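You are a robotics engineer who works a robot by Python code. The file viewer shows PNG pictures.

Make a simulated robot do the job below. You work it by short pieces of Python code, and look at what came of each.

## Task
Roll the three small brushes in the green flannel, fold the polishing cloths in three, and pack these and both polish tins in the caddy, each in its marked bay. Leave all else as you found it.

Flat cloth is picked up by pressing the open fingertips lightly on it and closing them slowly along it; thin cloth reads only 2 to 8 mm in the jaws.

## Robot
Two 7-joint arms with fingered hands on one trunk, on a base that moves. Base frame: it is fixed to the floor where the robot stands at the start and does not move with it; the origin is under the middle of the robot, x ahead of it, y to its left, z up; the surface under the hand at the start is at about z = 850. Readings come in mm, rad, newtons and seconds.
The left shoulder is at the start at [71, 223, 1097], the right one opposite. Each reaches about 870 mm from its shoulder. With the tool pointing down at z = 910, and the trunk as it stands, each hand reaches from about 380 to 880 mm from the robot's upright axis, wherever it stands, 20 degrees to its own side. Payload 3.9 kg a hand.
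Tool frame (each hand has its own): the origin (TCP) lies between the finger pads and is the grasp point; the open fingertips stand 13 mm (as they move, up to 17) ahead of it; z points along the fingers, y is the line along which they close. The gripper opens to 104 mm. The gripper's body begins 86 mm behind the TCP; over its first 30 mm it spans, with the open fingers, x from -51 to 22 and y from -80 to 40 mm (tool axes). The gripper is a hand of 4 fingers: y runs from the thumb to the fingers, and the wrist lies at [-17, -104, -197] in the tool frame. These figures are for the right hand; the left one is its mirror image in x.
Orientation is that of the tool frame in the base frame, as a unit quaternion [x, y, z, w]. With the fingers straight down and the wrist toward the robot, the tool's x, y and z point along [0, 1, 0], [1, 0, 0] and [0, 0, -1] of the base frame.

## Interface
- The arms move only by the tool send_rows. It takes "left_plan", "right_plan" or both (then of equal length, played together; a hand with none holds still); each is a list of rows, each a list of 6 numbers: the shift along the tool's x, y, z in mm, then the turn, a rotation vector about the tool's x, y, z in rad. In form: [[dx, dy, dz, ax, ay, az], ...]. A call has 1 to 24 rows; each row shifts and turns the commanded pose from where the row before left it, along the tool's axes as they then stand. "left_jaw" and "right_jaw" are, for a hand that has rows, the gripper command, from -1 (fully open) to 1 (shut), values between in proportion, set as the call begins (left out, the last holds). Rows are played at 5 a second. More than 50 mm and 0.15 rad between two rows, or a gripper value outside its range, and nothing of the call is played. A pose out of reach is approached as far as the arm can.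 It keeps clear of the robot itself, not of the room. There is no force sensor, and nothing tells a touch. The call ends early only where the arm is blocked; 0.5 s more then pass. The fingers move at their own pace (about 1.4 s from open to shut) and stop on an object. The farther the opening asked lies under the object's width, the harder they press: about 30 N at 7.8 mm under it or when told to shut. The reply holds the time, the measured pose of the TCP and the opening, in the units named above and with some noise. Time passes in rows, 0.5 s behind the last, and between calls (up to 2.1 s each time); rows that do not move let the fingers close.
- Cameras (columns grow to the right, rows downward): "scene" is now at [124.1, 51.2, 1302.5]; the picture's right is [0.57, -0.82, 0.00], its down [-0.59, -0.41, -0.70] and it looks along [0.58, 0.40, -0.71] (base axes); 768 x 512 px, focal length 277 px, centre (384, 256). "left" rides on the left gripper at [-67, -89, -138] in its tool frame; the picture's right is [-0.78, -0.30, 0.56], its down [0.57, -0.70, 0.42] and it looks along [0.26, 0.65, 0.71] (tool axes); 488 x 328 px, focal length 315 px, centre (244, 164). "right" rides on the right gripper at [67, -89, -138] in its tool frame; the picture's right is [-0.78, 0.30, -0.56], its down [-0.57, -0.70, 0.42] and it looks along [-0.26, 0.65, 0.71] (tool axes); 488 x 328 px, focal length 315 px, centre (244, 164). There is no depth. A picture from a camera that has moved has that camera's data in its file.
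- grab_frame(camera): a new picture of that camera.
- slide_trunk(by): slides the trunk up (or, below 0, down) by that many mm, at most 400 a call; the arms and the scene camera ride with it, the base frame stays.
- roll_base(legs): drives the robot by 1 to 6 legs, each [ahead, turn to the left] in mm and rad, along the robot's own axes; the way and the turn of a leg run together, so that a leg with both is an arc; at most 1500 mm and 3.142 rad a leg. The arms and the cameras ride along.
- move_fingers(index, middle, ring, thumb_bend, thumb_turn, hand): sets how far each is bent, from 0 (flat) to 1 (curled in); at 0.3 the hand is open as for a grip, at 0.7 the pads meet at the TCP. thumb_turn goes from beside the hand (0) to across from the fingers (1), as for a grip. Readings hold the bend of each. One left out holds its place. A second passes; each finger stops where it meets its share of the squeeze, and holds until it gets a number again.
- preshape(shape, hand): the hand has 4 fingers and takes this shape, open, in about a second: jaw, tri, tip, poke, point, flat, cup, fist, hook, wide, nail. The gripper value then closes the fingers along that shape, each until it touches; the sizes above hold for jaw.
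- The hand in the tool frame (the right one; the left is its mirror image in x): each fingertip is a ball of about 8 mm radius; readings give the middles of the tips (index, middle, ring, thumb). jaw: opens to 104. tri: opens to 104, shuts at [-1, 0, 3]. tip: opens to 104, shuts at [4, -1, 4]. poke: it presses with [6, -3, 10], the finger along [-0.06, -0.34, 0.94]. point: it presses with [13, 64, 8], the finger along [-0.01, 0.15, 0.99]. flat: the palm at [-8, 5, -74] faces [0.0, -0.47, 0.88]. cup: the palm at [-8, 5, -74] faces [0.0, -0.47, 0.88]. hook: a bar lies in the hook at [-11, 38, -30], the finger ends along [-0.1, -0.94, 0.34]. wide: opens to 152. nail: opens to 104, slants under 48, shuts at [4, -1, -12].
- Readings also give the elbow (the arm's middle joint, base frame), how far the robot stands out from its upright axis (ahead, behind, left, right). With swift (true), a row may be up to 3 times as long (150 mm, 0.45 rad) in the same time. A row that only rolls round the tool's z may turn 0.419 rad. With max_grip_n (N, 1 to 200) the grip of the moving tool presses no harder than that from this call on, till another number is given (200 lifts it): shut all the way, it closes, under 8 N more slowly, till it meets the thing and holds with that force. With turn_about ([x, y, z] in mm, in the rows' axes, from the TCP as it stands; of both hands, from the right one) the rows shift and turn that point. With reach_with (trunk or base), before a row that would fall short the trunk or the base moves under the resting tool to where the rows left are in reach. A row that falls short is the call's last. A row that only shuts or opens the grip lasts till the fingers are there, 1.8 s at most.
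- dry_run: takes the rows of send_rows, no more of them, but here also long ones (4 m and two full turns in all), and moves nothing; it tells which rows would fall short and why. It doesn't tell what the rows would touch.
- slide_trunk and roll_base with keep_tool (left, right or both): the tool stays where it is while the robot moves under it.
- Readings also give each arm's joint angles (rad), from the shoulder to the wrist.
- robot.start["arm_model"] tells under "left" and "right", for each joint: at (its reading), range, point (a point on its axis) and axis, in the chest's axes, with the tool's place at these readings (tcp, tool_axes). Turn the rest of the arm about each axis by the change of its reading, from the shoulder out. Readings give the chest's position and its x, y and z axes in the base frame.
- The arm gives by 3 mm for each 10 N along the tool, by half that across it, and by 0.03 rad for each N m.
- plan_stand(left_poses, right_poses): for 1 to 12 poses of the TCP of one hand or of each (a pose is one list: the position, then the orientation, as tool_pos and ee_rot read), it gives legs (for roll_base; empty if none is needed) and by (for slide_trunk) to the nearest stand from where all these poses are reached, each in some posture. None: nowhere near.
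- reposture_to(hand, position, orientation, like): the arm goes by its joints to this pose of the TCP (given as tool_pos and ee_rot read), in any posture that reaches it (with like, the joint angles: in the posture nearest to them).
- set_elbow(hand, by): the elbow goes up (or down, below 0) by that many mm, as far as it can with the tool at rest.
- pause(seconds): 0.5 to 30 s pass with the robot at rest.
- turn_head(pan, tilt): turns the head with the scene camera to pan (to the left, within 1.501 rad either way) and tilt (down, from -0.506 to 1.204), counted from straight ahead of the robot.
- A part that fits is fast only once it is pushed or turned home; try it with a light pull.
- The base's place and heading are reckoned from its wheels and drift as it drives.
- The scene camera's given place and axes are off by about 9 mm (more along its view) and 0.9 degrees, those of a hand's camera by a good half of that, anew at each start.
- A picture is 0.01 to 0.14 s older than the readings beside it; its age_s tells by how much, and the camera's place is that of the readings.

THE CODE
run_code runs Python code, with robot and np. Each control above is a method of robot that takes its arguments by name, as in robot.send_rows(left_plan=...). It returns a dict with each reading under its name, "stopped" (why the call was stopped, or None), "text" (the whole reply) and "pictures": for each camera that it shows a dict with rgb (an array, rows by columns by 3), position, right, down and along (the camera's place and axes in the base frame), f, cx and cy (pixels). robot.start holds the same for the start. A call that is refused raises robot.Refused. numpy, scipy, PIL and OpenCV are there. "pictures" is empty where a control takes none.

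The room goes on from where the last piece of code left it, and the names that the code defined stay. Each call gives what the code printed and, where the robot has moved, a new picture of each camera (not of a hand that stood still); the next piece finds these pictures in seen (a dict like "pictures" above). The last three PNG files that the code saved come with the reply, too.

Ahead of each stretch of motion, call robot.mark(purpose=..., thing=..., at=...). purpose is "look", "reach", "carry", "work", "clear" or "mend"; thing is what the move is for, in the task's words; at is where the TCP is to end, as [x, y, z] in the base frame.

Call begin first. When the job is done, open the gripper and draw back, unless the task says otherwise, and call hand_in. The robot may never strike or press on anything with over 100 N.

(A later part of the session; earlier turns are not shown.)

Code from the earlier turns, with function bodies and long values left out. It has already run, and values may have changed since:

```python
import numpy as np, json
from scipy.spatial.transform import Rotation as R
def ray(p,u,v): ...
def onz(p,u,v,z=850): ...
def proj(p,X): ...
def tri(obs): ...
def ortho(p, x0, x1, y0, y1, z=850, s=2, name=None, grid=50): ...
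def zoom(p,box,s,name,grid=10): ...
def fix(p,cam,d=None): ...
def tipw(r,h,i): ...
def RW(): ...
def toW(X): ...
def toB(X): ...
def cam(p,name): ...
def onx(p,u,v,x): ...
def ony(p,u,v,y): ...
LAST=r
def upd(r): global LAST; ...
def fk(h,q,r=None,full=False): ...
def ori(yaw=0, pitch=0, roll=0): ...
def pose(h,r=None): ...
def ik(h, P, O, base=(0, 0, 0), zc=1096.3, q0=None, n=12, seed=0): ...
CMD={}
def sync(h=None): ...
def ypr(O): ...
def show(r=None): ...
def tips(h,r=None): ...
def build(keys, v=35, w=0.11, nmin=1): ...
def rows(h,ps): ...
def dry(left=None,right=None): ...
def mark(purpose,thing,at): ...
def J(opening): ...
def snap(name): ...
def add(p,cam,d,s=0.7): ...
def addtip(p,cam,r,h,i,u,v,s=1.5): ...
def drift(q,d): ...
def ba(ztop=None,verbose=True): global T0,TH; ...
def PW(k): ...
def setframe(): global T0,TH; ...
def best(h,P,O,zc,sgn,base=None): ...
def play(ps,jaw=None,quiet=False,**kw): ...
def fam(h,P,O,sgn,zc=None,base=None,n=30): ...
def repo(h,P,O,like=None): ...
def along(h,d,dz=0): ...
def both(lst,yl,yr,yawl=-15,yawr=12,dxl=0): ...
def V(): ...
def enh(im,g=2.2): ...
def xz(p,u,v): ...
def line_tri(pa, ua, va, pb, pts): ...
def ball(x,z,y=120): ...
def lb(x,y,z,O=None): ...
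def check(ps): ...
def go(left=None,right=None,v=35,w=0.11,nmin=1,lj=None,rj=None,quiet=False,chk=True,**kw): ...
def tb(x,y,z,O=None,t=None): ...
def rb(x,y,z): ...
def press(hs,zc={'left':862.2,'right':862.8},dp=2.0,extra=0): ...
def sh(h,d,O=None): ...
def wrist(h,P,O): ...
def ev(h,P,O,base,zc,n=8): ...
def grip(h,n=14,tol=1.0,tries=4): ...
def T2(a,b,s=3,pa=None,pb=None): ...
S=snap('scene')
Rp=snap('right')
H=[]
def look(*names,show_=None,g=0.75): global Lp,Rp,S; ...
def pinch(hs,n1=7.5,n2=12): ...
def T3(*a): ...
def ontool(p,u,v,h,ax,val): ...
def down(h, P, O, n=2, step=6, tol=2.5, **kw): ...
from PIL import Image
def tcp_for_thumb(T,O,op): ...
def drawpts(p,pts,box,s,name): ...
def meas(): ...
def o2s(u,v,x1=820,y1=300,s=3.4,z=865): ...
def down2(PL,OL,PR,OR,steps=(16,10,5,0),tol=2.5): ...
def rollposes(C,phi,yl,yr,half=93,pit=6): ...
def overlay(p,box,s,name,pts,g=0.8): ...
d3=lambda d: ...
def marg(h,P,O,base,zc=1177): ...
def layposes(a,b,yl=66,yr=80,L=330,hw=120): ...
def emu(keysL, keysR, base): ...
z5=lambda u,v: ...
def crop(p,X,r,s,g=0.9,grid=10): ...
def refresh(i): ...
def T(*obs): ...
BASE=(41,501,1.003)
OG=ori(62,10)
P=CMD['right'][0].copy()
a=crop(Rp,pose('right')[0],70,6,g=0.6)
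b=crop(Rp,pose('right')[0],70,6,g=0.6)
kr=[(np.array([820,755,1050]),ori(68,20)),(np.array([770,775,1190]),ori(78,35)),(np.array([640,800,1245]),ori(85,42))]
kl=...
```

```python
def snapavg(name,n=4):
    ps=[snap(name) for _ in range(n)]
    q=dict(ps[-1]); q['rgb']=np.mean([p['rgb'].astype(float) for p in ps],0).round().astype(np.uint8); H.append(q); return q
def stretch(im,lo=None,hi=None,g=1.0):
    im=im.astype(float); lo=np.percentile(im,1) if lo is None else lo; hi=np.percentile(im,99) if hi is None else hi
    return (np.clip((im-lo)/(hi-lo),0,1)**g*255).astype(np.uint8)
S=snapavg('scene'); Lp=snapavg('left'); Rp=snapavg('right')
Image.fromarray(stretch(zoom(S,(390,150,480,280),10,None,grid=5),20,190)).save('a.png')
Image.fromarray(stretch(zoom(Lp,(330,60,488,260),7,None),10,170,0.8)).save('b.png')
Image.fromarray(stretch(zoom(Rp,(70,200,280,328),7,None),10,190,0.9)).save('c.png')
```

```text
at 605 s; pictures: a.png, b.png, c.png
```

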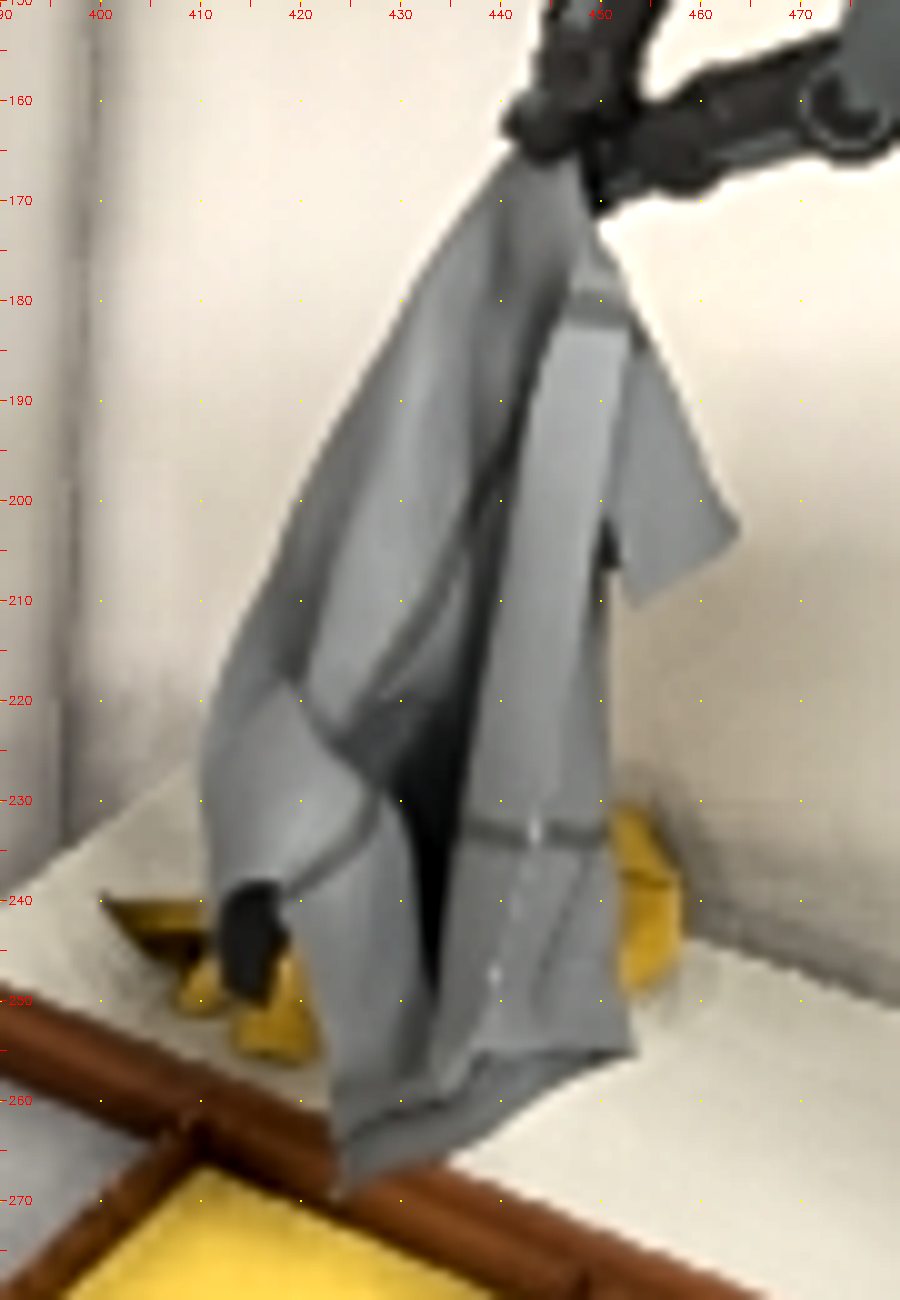

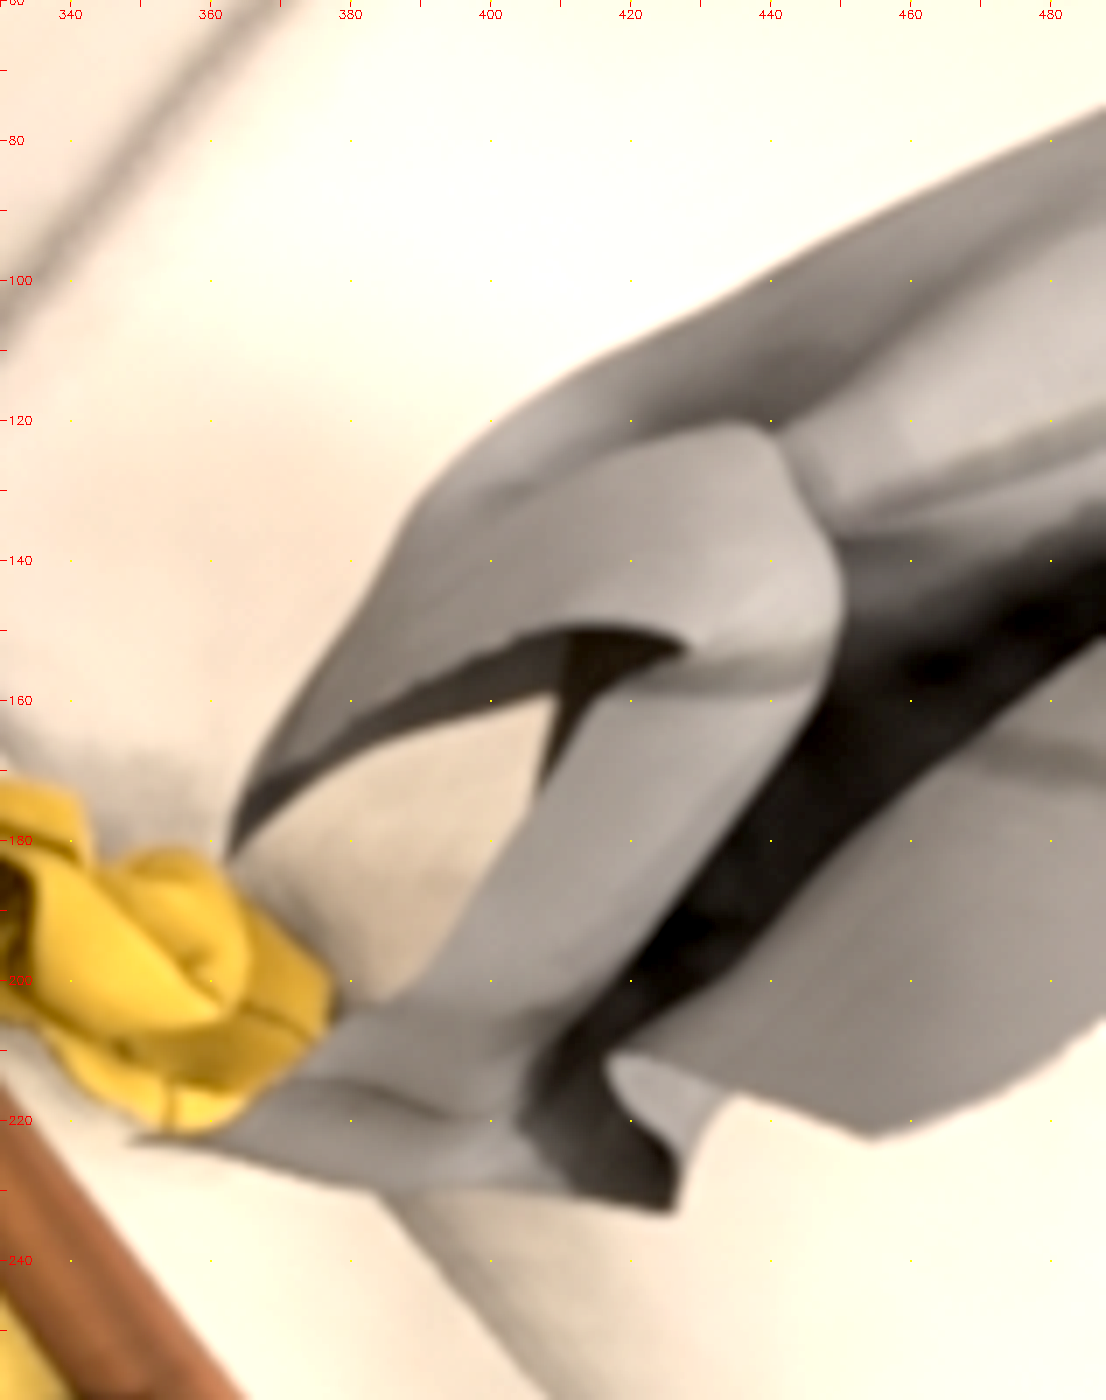

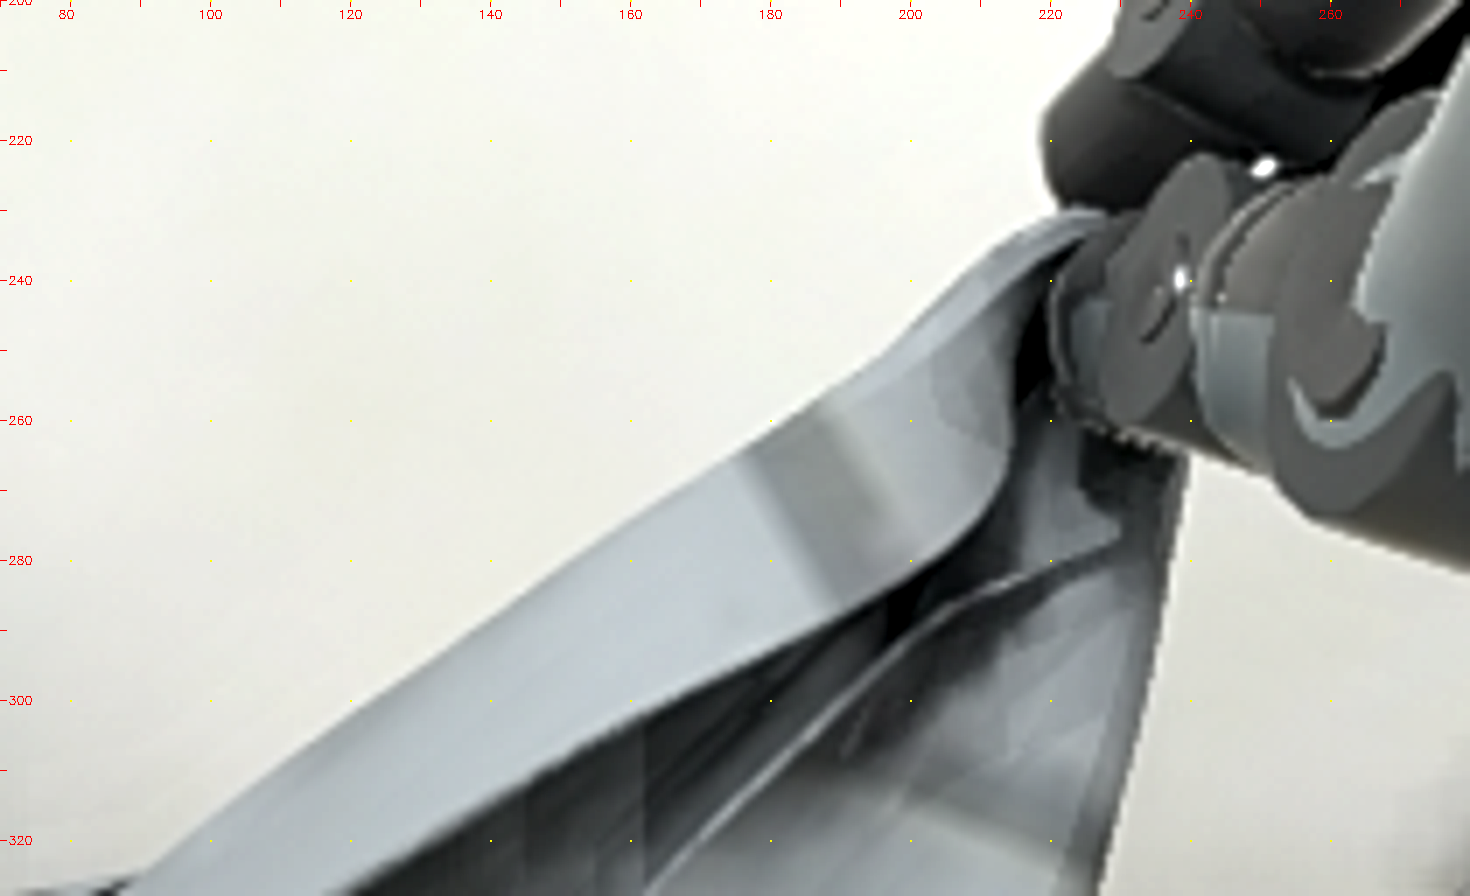

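```python
Sx=snap('scene'); Lx=snap('left')
S=snapavg('scene',3); Lp=snapavg('left',3)
Image.fromarray(stretch(zoom(S,(395,205,470,280),13,None,grid=5),20,190)).save('a.png')
Image.fromarray(stretch(zoom(Lp,(330,100,488,260),7,None),10,170,0.8)).save('b.png')
```

```text
at 608 s; pictures: a.png, b.png
```

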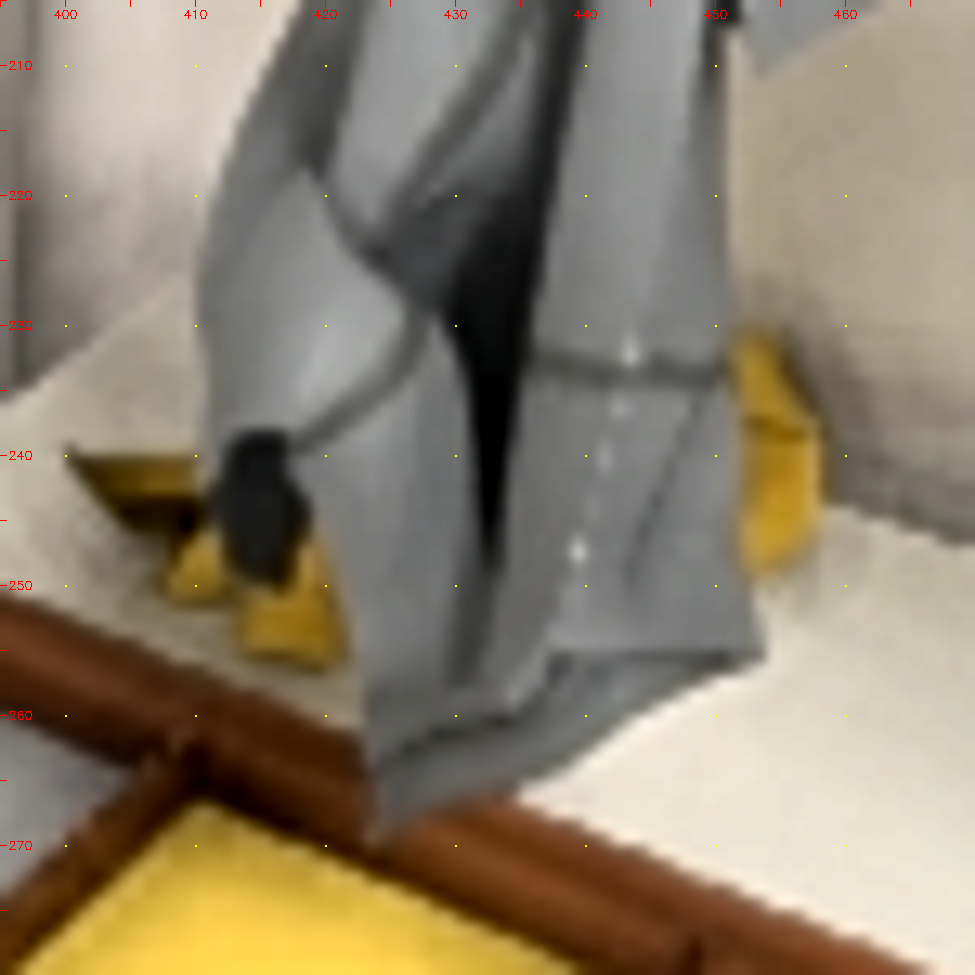

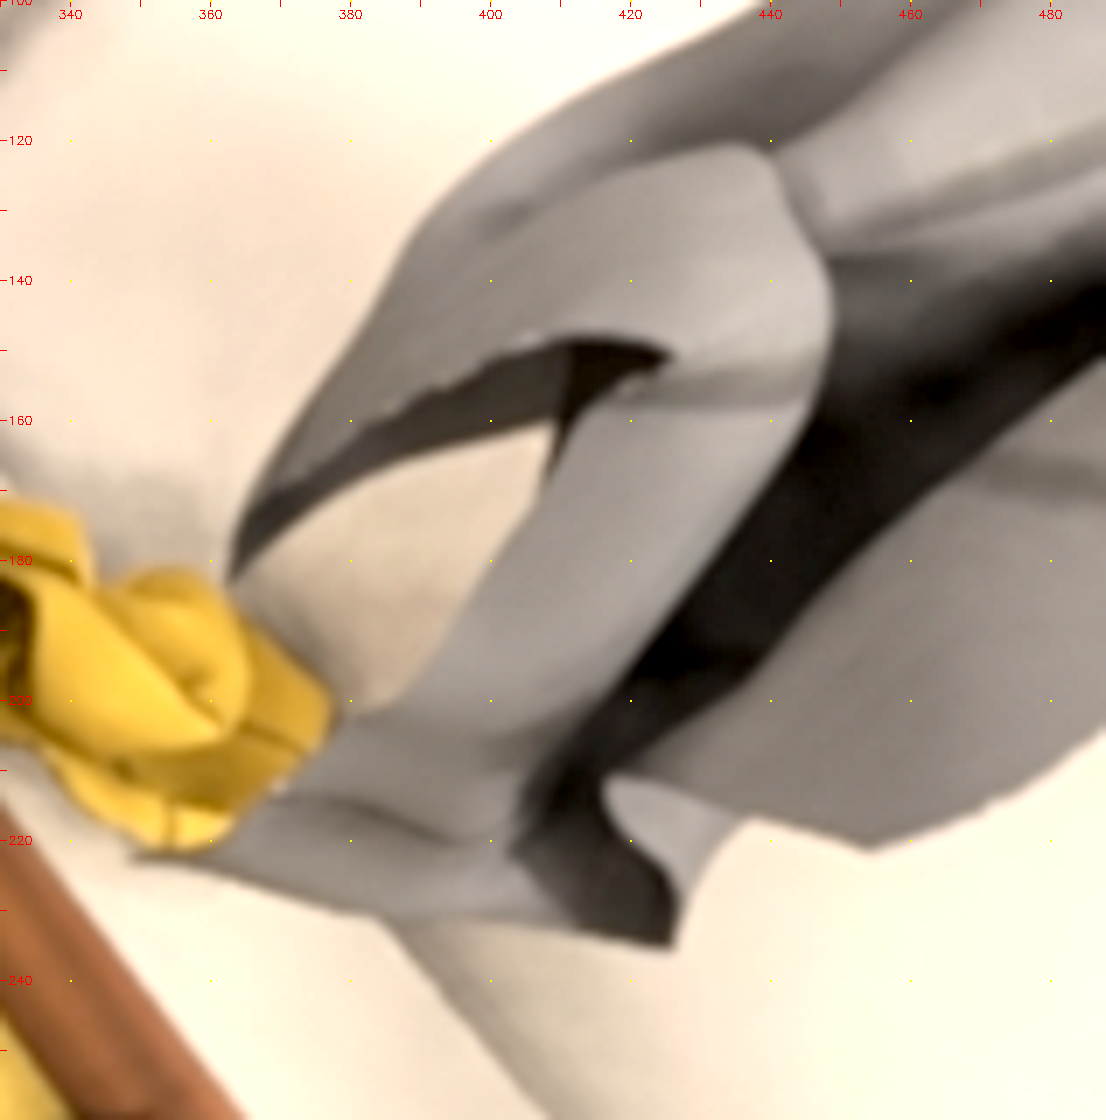

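```python
def TS(name,s,l):
    P,e=tri([(S,*s),(Lp,*l)]); print(name,P.round(1),np.round(e,1).tolist()); return P
A=TS('A',(423.5,270.5),(348.5,222.5))
B=TS('B',(454,255.5),(426,235.5))
B2=TS('B2',(438,255),(416.5,211))
B3=TS('B3',(434,259),(416.5,211))
B4=TS('B4',(438,255),(454,221.5))
Cc=TS('C',(415,250.5),(362.5,183))
l1=TS('line@edge',(417,240),(419,157))
k=TS('kink',(423,258),(385,201))
pk=TS('peak',(418.5,218),(436,121))
print(np.linalg.norm(A-l1),np.linalg.norm(A-B),np.linalg.norm(Cc-l1))
print([onx(S,u,v,625).round() for u,v in ((443,233),(449,181),(464,203),(453,210))])
```

```text
A [647.8 826.9 968.6] [[-0.1, -0.2], [0.0, 0.4]]
B [ 682.1  768.1 1018.8] [[0.2, 0.2], [-0.0, -0.6]]
B2 [ 626.1  787.7 1046.1] [[-0.4, -0.5], [0.2, 1.3]]
B3 [ 596.8  784.4 1054.6] [[-0.6, -0.8], [0.3, 2.3]]
B4 [ 574.6  764.2 1080.9] [[1.0, 1.5], [-0.4, -4.5]]
C [ 644.7  852.1 1018.4] [[0.6, 0.6], [-0.3, -1.8]]
line@edge [ 580.8  818.3 1095. ] [[0.4, 0.3], [-0.3, -1.1]]
kink [ 606.5  812.5 1036.9] [[0.1, 0.2], [-0.1, -0.5]]
peak [ 622.9  841.3 1120.9] [[0.3, 0.2], [-0.3, -0.8]]
143.34031935459754 84.5425260393578 105.42291141277086
[array([ 625.,  783., 1104.]), array([ 625.,  788., 1215.]), array([ 625.,  752., 1181.]), array([ 625.,  770., 1161.])]
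at 608 s; pictures: none, as the robot has not moved
```

```python
ZC=1177
def mg(h,P,O,q0s=None):
    best=None
    for q0 in (q0s or [LAST[h+'_joint angles']]):
        for q,e,m in ik(h,np.array(P,float),O,base=BASE,zc=ZC,n=1,q0=q0):
            if best is None or m>best[0]: best=(round(m,2),q.round(1).tolist(),e.round().tolist())
    return best
for hh in (-20,0,20,40,60):
    for e in (0,25,45):
        print(hh,e,mg('left',(560,800,1060),ori(90+hh,0,-90-e)))
for yaw in (40,20,0,-20):
    for p in (10,35): print('R',yaw,p,mg('right',(570,790,1320),ori(yaw,p)))
```

```text
-20 0 (np.float64(0.18), [0.3, -0.2, -0.8, 1.6, -0.6, -0.4, 2.3], [22.0, 718.0, 919.0])
-20 25 None
-20 45 None
0 0 (np.float64(0.06), [0.3, -0.3, -0.9, 1.4, -1.2, -0.7, 2.7], [41.0, 684.0, 927.0])
0 25 None
0 45 None
20 0 None
20 25 None
20 45 None
40 0 None
40 25 None
40 45 None
60 0 None
60 25 None
60 45 None
R 40 10 (np.float64(0.14), [0.1, 2.4, 0.4, 1.9, 1.9, -1.2, 1.0], [423.0, 352.0, 1406.0])
R 40 35 (np.float64(0.17), [0.5, 2.1, 0.1, 2.3, 1.1, -1.2, 1.4], [473.0, 310.0, 1337.0])
R 20 10 (np.float64(0.03), [-0.0, 2.5, 0.6, 1.9, 1.8, -1.4, 1.4], [411.0, 384.0, 1423.0])
R 20 35 (np.float64(0.06), [0.2, 2.5, 0.4, 2.3, 1.3, -1.3, 1.7], [406.0, 354.0, 1418.0])
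R 0 10 None
R 0 35 None
R -20 10 (np.float64(0.03), [2.6, 1.2, -2.1, 1.8, 1.7, -2.0, 2.0], [451.0, 474.0, 1435.0])
R -20 35 (np.float64(0.03), [2.7, 1.0, -2.3, 1.9, 1.5, -2.0, 2.1], [413.0, 493.0, 1459.0])
at 608 s; pictures: none, as the robot has not moved
```

```python
for P in ((520,900,1000),(520,900,1080),(520,900,1160),(500,970,1080),(560,960,1120)):
    print(P)
    for hh in (-60,-40,-20,0):
        print('  ',hh,[(e,(lambda m:None if m is None else (float(m[0]),m[1][1],m[1][5],m[1][6],m[2]))(mg('left',P,ori(90+hh,0,-90-e)))) for e in (0,20,40)])
```

```text
(520, 900, 1000)
   -60 [(0, (0.77, 0.5, 0.7, 2.1, [21.0, 955.0, 1138.0])), (20, (0.72, 0.3, 0.8, 2.2, [28.0, 920.0, 1055.0])), (40, (0.46, 0.1, 1.1, 2.4, [60.0, 857.0, 1006.0]))]
   -40 [(0, (0.77, 0.4, -0.0, 1.9, [-43.0, 888.0, 977.0])), (20, (0.56, 0.2, 0.3, 2.1, [-18.0, 835.0, 944.0])), (40, (0.3, -0.1, 0.7, 2.2, [31.0, 782.0, 940.0]))]
   -20 [(0, (0.37, -0.0, -0.2, 2.1, [-19.0, 756.0, 910.0])), (20, (0.06, -0.3, 0.3, 2.1, [24.0, 679.0, 918.0])), (40, (0.03, -0.4, 0.6, 1.8, [49.0, 697.0, 932.0]))]
   0 [(0, (0.08, -0.3, -0.3, 2.8, [13.0, 669.0, 913.0])), (20, None), (40, (0.03, -0.4, 0.8, 1.1, [52.0, 695.0, 934.0]))]
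(520, 900, 1080)
   -60 [(0, (0.75, 0.3, -0.6, 0.6, [-5.0, 919.0, 1029.0])), (20, (0.83, 0.5, 0.7, 2.2, [9.0, 951.0, 1105.0])), (40, (0.66, 0.3, 0.8, 2.3, [26.0, 902.0, 1027.0]))]
   -40 [(0, (0.77, 0.4, -0.3, 1.7, [-37.0, 897.0, 988.0])), (20, (0.62, 0.2, 0.1, 2.0, [-22.0, 855.0, 956.0])), (40, (0.36, -0.0, 0.5, 2.2, [18.0, 792.0, 937.0]))]
   -20 [(0, (0.41, 0.0, -0.5, 2.1, [-7.0, 787.0, 924.0])), (20, (0.13, -0.3, 0.0, 2.2, [21.0, 702.0, 917.0])), (40, None)]
   0 [(0, (0.17, -0.2, -0.6, 2.5, [22.0, 716.0, 919.0])), (20, None), (40, (0.03, -0.4, 0.6, 0.8, [46.0, 688.0, 930.0]))]
(520, 900, 1160)
   -60 [(0, (0.82, 0.4, -0.6, 0.8, [-3.0, 940.0, 1065.0])), (20, (0.83, 0.6, 0.6, 2.2, [-2.0, 967.0, 1152.0])), (40, (0.76, 0.4, 0.7, 2.2, [12.0, 931.0, 1060.0]))]
   -40 [(0, (0.69, 0.3, -0.5, 1.7, [-12.0, 895.0, 996.0])), (20, (0.62, 0.2, -0.1, 2.0, [-11.0, 868.0, 970.0])), (40, (0.37, -0.0, 0.3, 2.1, [23.0, 803.0, 944.0]))]
   -20 [(0, (0.38, -0.0, -0.7, 2.0, [22.0, 806.0, 945.0])), (20, (0.17, -0.2, -0.2, 2.2, [32.0, 735.0, 927.0])), (40, None)]
   0 [(0, (0.18, -0.2, -0.8, 2.3, [49.0, 750.0, 940.0])), (20, None), (40, (0.03, -0.4, 0.4, 0.4, [53.0, 697.0, 935.0]))]
(500, 970, 1080)
   -60 [(0, (0.75, 0.4, -0.8, 0.4, [-1.0, 927.0, 1043.0])), (20, (0.63, 0.5, 0.9, 2.4, [12.0, 954.0, 1118.0])), (40, (0.54, 0.3, 1.0, 2.5, [29.0, 919.0, 1054.0]))]
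   -40 [(0, (0.88, 0.6, -0.1, 1.6, [-63.0, 947.0, 1050.0])), (20, (0.82, 0.4, 0.3, 2.0, [-41.0, 909.0, 1000.0])), (40, (0.54, 0.1, 0.6, 2.2, [3.0, 848.0, 961.0]))]
   -20 [(0, (0.55, 0.1, -0.4, 2.0, [-26.0, 829.0, 938.0])), (20, (0.32, -0.1, 0.0, 2.1, [3.0, 765.0, 920.0])), (40, (0.05, -0.3, 0.5, 2.1, [52.0, 717.0, 936.0]))]
   0 [(0, (0.24, -0.2, -0.5, 2.3, [16.0, 743.0, 920.0])), (20, None), (40, (0.03, -0.4, 0.5, 1.1, [51.0, 701.0, 934.0]))]
(560, 960, 1120)
   -60 [(0, (0.61, 0.2, -0.8, 0.4, [58.0, 917.0, 1086.0])), (20, (0.54, 0.3, 0.9, 2.5, [71.0, 926.0, 1136.0])), (40, (0.45, 0.1, 1.0, 2.6, [95.0, 884.0, 1081.0]))]
   -40 [(0, (0.81, 0.4, -0.2, 1.5, [0.0, 935.0, 1058.0])), (20, (0.67, 0.3, 0.2, 2.0, [17.0, 904.0, 1022.0])), (40, (0.38, -0.0, 0.5, 2.2, [61.0, 840.0, 993.0]))]
   -20 [(0, (0.38, -0.0, -0.5, 2.0, [38.0, 825.0, 965.0])), (20, (0.15, -0.3, -0.0, 2.1, [62.0, 761.0, 952.0])), (40, None)]
   0 [(0, (0.14, -0.3, -0.6, 2.4, [68.0, 759.0, 956.0])), (20, None), (40, (0.03, -0.4, 0.6, 0.8, [88.0, 740.0, 967.0]))]
at 608 s; pictures: none, as the robot has not moved
```

```python
mark('reach','lower corner of the gray cloth',(545,905,1045))
OLc=ori(90-33,0,-108)
At=np.array([548,905,1025.]); d=At-A
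PRh=CMD['right'][0]+d; print(PRh)
Ppre=At+[0,0,18]-OLc.apply([0,0,75])
go(left=[(Ppre,OLc)],right=[(PRh,ori(85,42))],v=14,w=0.07)
S=snap('scene'); Lp=snap('left')
Image.fromarray(stretch(zoom(S,(290,90,470,300),5,None,grid=10),20,200)).save('a.png')
Image.fromarray(enh(np.array(Image.fromarray(Lp['rgb']).resize((1464,984),Image.BICUBIC)),0.8)).save('l.png')
```

```text
[ 540.18063836  878.148188   1301.36836897]
left [ 487.5  944.3 1020. ] ypr [-123.3 -179.9  -72. ] err [-0.7  0.5  0.2] open 45.4 tri bend [0.53, 0.53, 0.95, 0.52, 1.0] 
    q [ 0.48  0.23 -0.78  1.46  0.22  0.2   2.05] elb [-49. 834. 933.]
right [ 541.2  878.4 1301.4] ypr [85.1 42.2  0.1] err [1.  0.3 0. ] open 0.0 tri bend [0.71, 0.72, 1.0, 0.7, 1.0] 
    q [ 0.61  1.32  0.03  2.17  1.23 -0.9   0.48] elb [ 559.  398. 1150.]
t 610.9 base [ 41. 501.] 1.003 chest z 1177.1
at 611 s; pictures: scene, right, left, a.png, l.png
```

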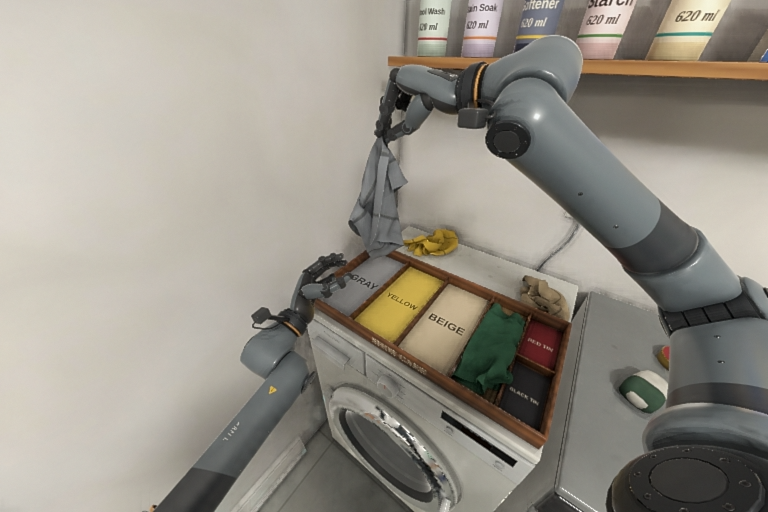

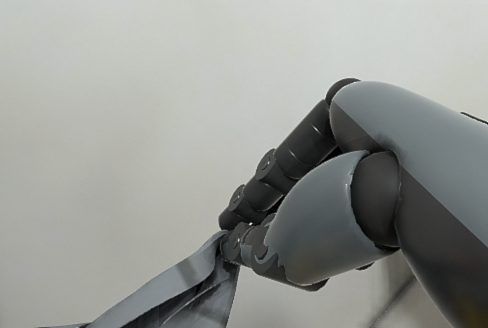

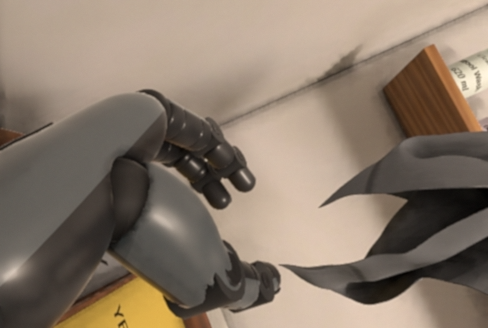

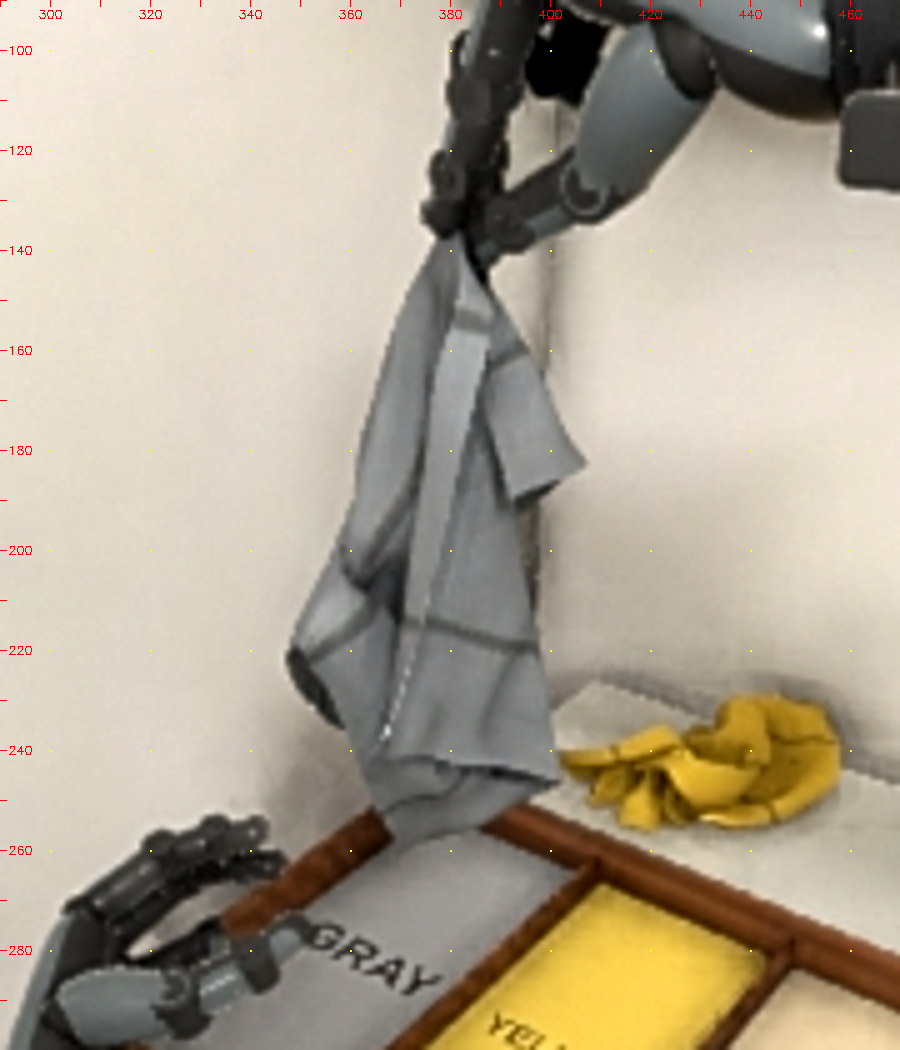

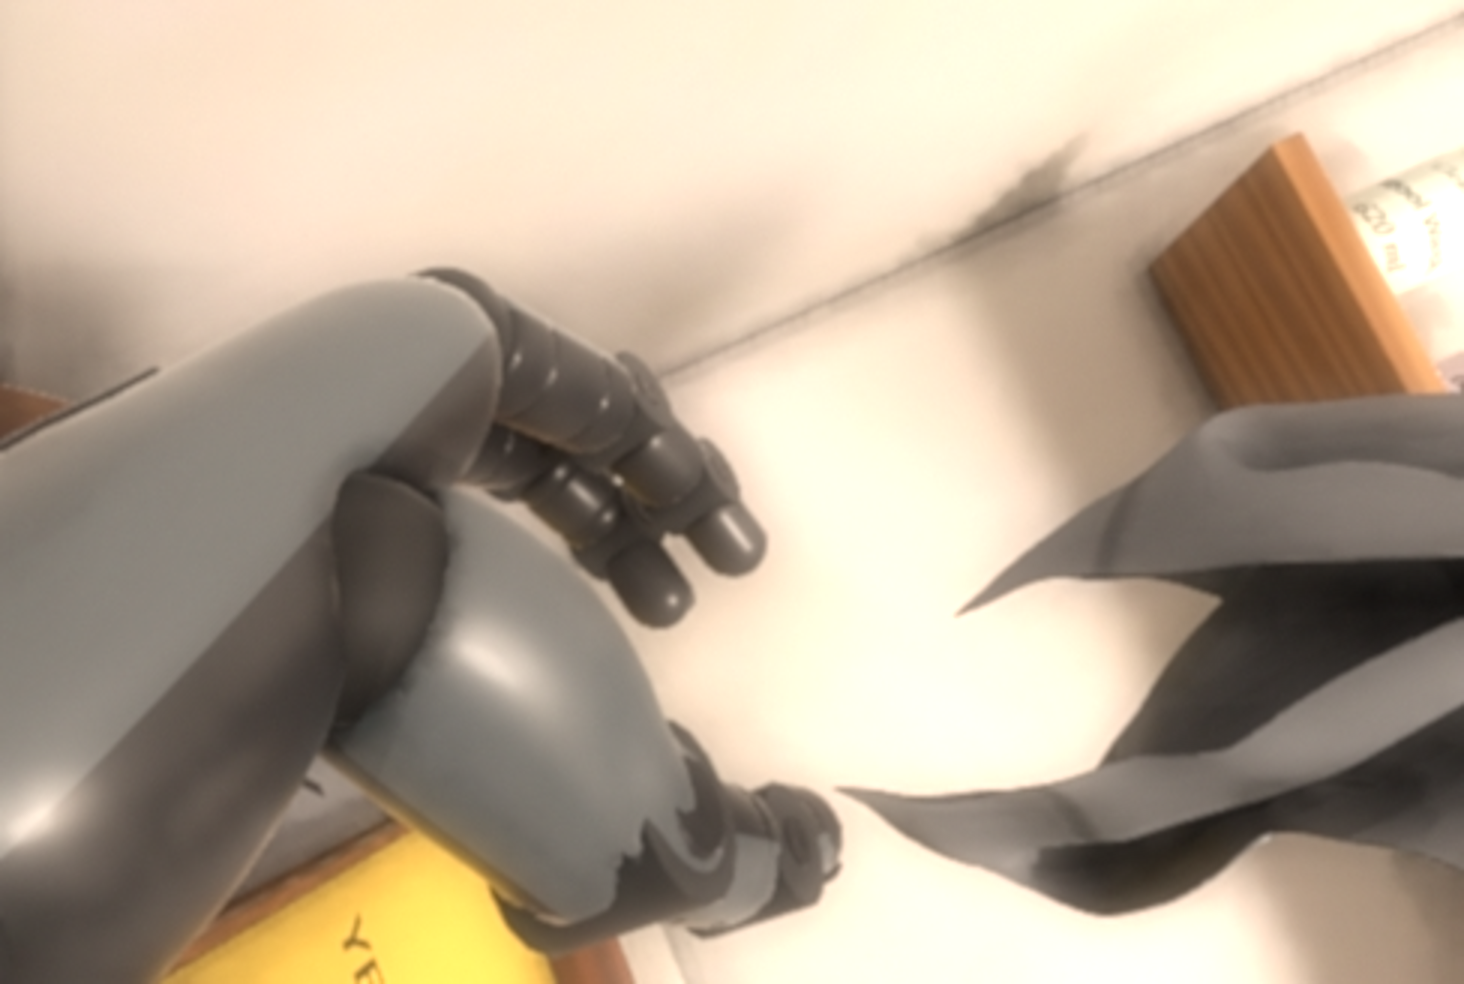

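```python
S=snapavg('scene',4); Lp=snapavg('left',4)
Image.fromarray(stretch(zoom(S,(335,125,420,270),9,None,grid=5),30,170)).save('a.png')
Image.fromarray(stretch(zoom(Lp,(265,115,488,315),6,None),10,150,0.8)).save('b.png')
```

```text
at 614 s; pictures: a.png, b.png
```

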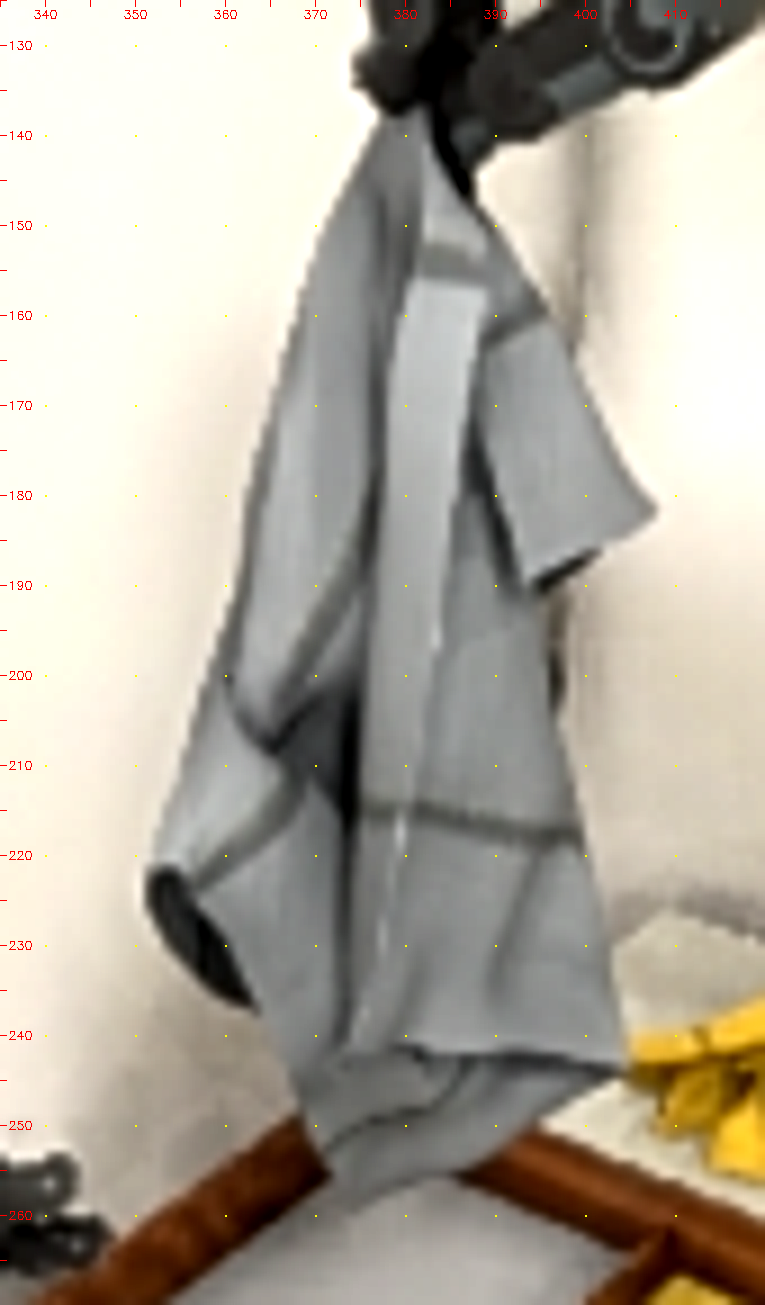

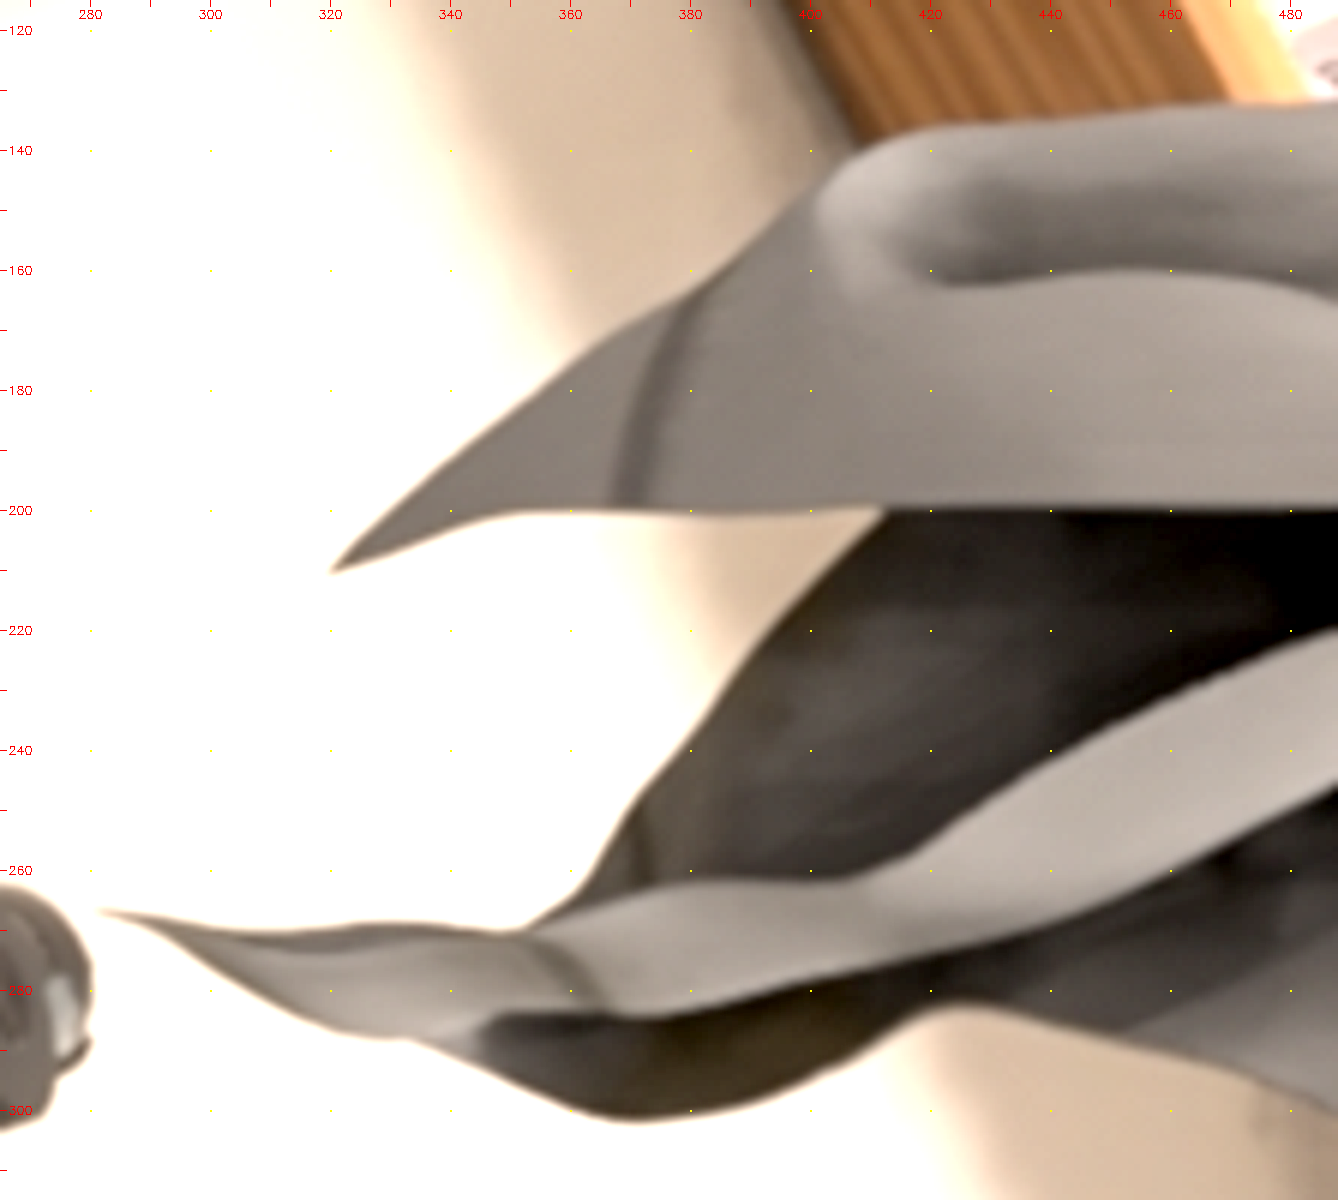

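```python
Image.fromarray(stretch(zoom(S,(355,235,410,275),20,None,grid=5),50,130)).save('a.png')
A=TS('A',(372.3,260.3),(281.5,266.8))
Cc=TS('C',(362,237),(320,210.3))
ln=TS('lineA',(371,253),(353,270))
ln2=TS('lineA2',(378,249.5),(366,284))
P,O=pose('left')
for X in (A,Cc,ln,ln2): print(O.inv().apply(X-P).round(1))
```

```text
A [ 540.1  903.9 1028.9] [[0.3, 0.6], [0.8, -1.9]]
C [ 544.2  931.9 1074.4] [[1.4, 1.9], [2.4, -6.5]]
lineA [ 515.7  888.8 1070.3] [[0.1, 0.1], [0.1, -0.4]]
lineA2 [ 524.8  876.3 1076.9] [[0.5, 1.0], [1.2, -3.4]]
[12.  -5.  65.7]
[-35.   20.7  68.4]
[-31.2 -31.   66.9]
[-33.  -36.4  82.7]
at 614 s; pictures: a.png
```

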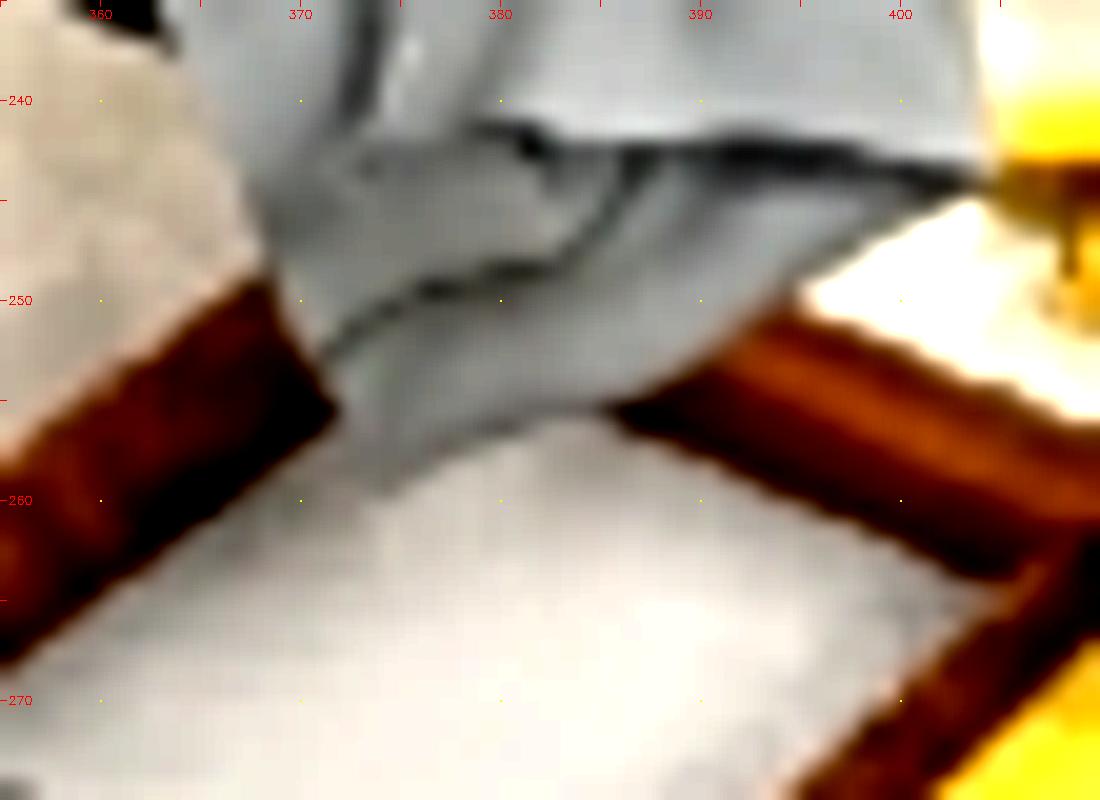

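```python
P,O=pose('left')
e1=(ln-A)/np.linalg.norm(ln-A); e2=np.array([34,-59,50.])/85; dg=(e1+e2)/np.linalg.norm(e1+e2)
print(O.inv().apply(e1).round(2),O.inv().apply(e2).round(2),O.inv().apply(dg).round(2))
OL2=CMD['left'][1]*R.from_rotvec([0,0,np.radians(22)])
G=A+17*dg; PL2=G-OL2.apply([2,-2.5,3.5]); print(G,PL2)
go(left=[(PL2-OL2.apply([0,0,30]),OL2),(PL2,OL2)],v=12,w=0.08)
S=snapavg('scene',2); Lp=snapavg('left',2)
Image.fromarray(stretch(zoom(S,(325,200,420,295),9,None,grid=5),30,170)).save('a.png')
Image.fromarray(stretch(zoom(Lp,(180,130,420,328),5,None),10,170,0.8)).save('b.png')
```

```text
[-0.86 -0.52  0.02] [-0.34 -0.36  0.86] [-0.69 -0.51  0.51]
[ 539.31189555  894.1316831  1042.73959581] [ 536.65132002  897.72999673 1044.31232493]
left [ 536.2  897.5 1045.2] ypr [-69.8 130.3 -61.9] err [-0.4 -0.2  0.9] open 45.4 tri bend [0.53, 0.53, 0.95, 0.52, 1.0] 
    q [ 0.52 -0.04 -0.72  1.24  0.19  0.43  1.6 ] elb [ 17. 790. 937.]
right [ 540.9  878.4 1301.3] ypr [85.3 42.2  0.2] err [ 0.7  0.3 -0.1] open 0.0 tri bend [0.71, 0.72, 1.0, 0.7, 1.0] 
    q [ 0.61  1.32  0.03  2.17  1.23 -0.9   0.48] elb [ 559.  396. 1152.]
t 618.7 base [ 41. 501.] 1.003 chest z 1176.6
at 619 s; pictures: scene, left, a.png, b.png
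```

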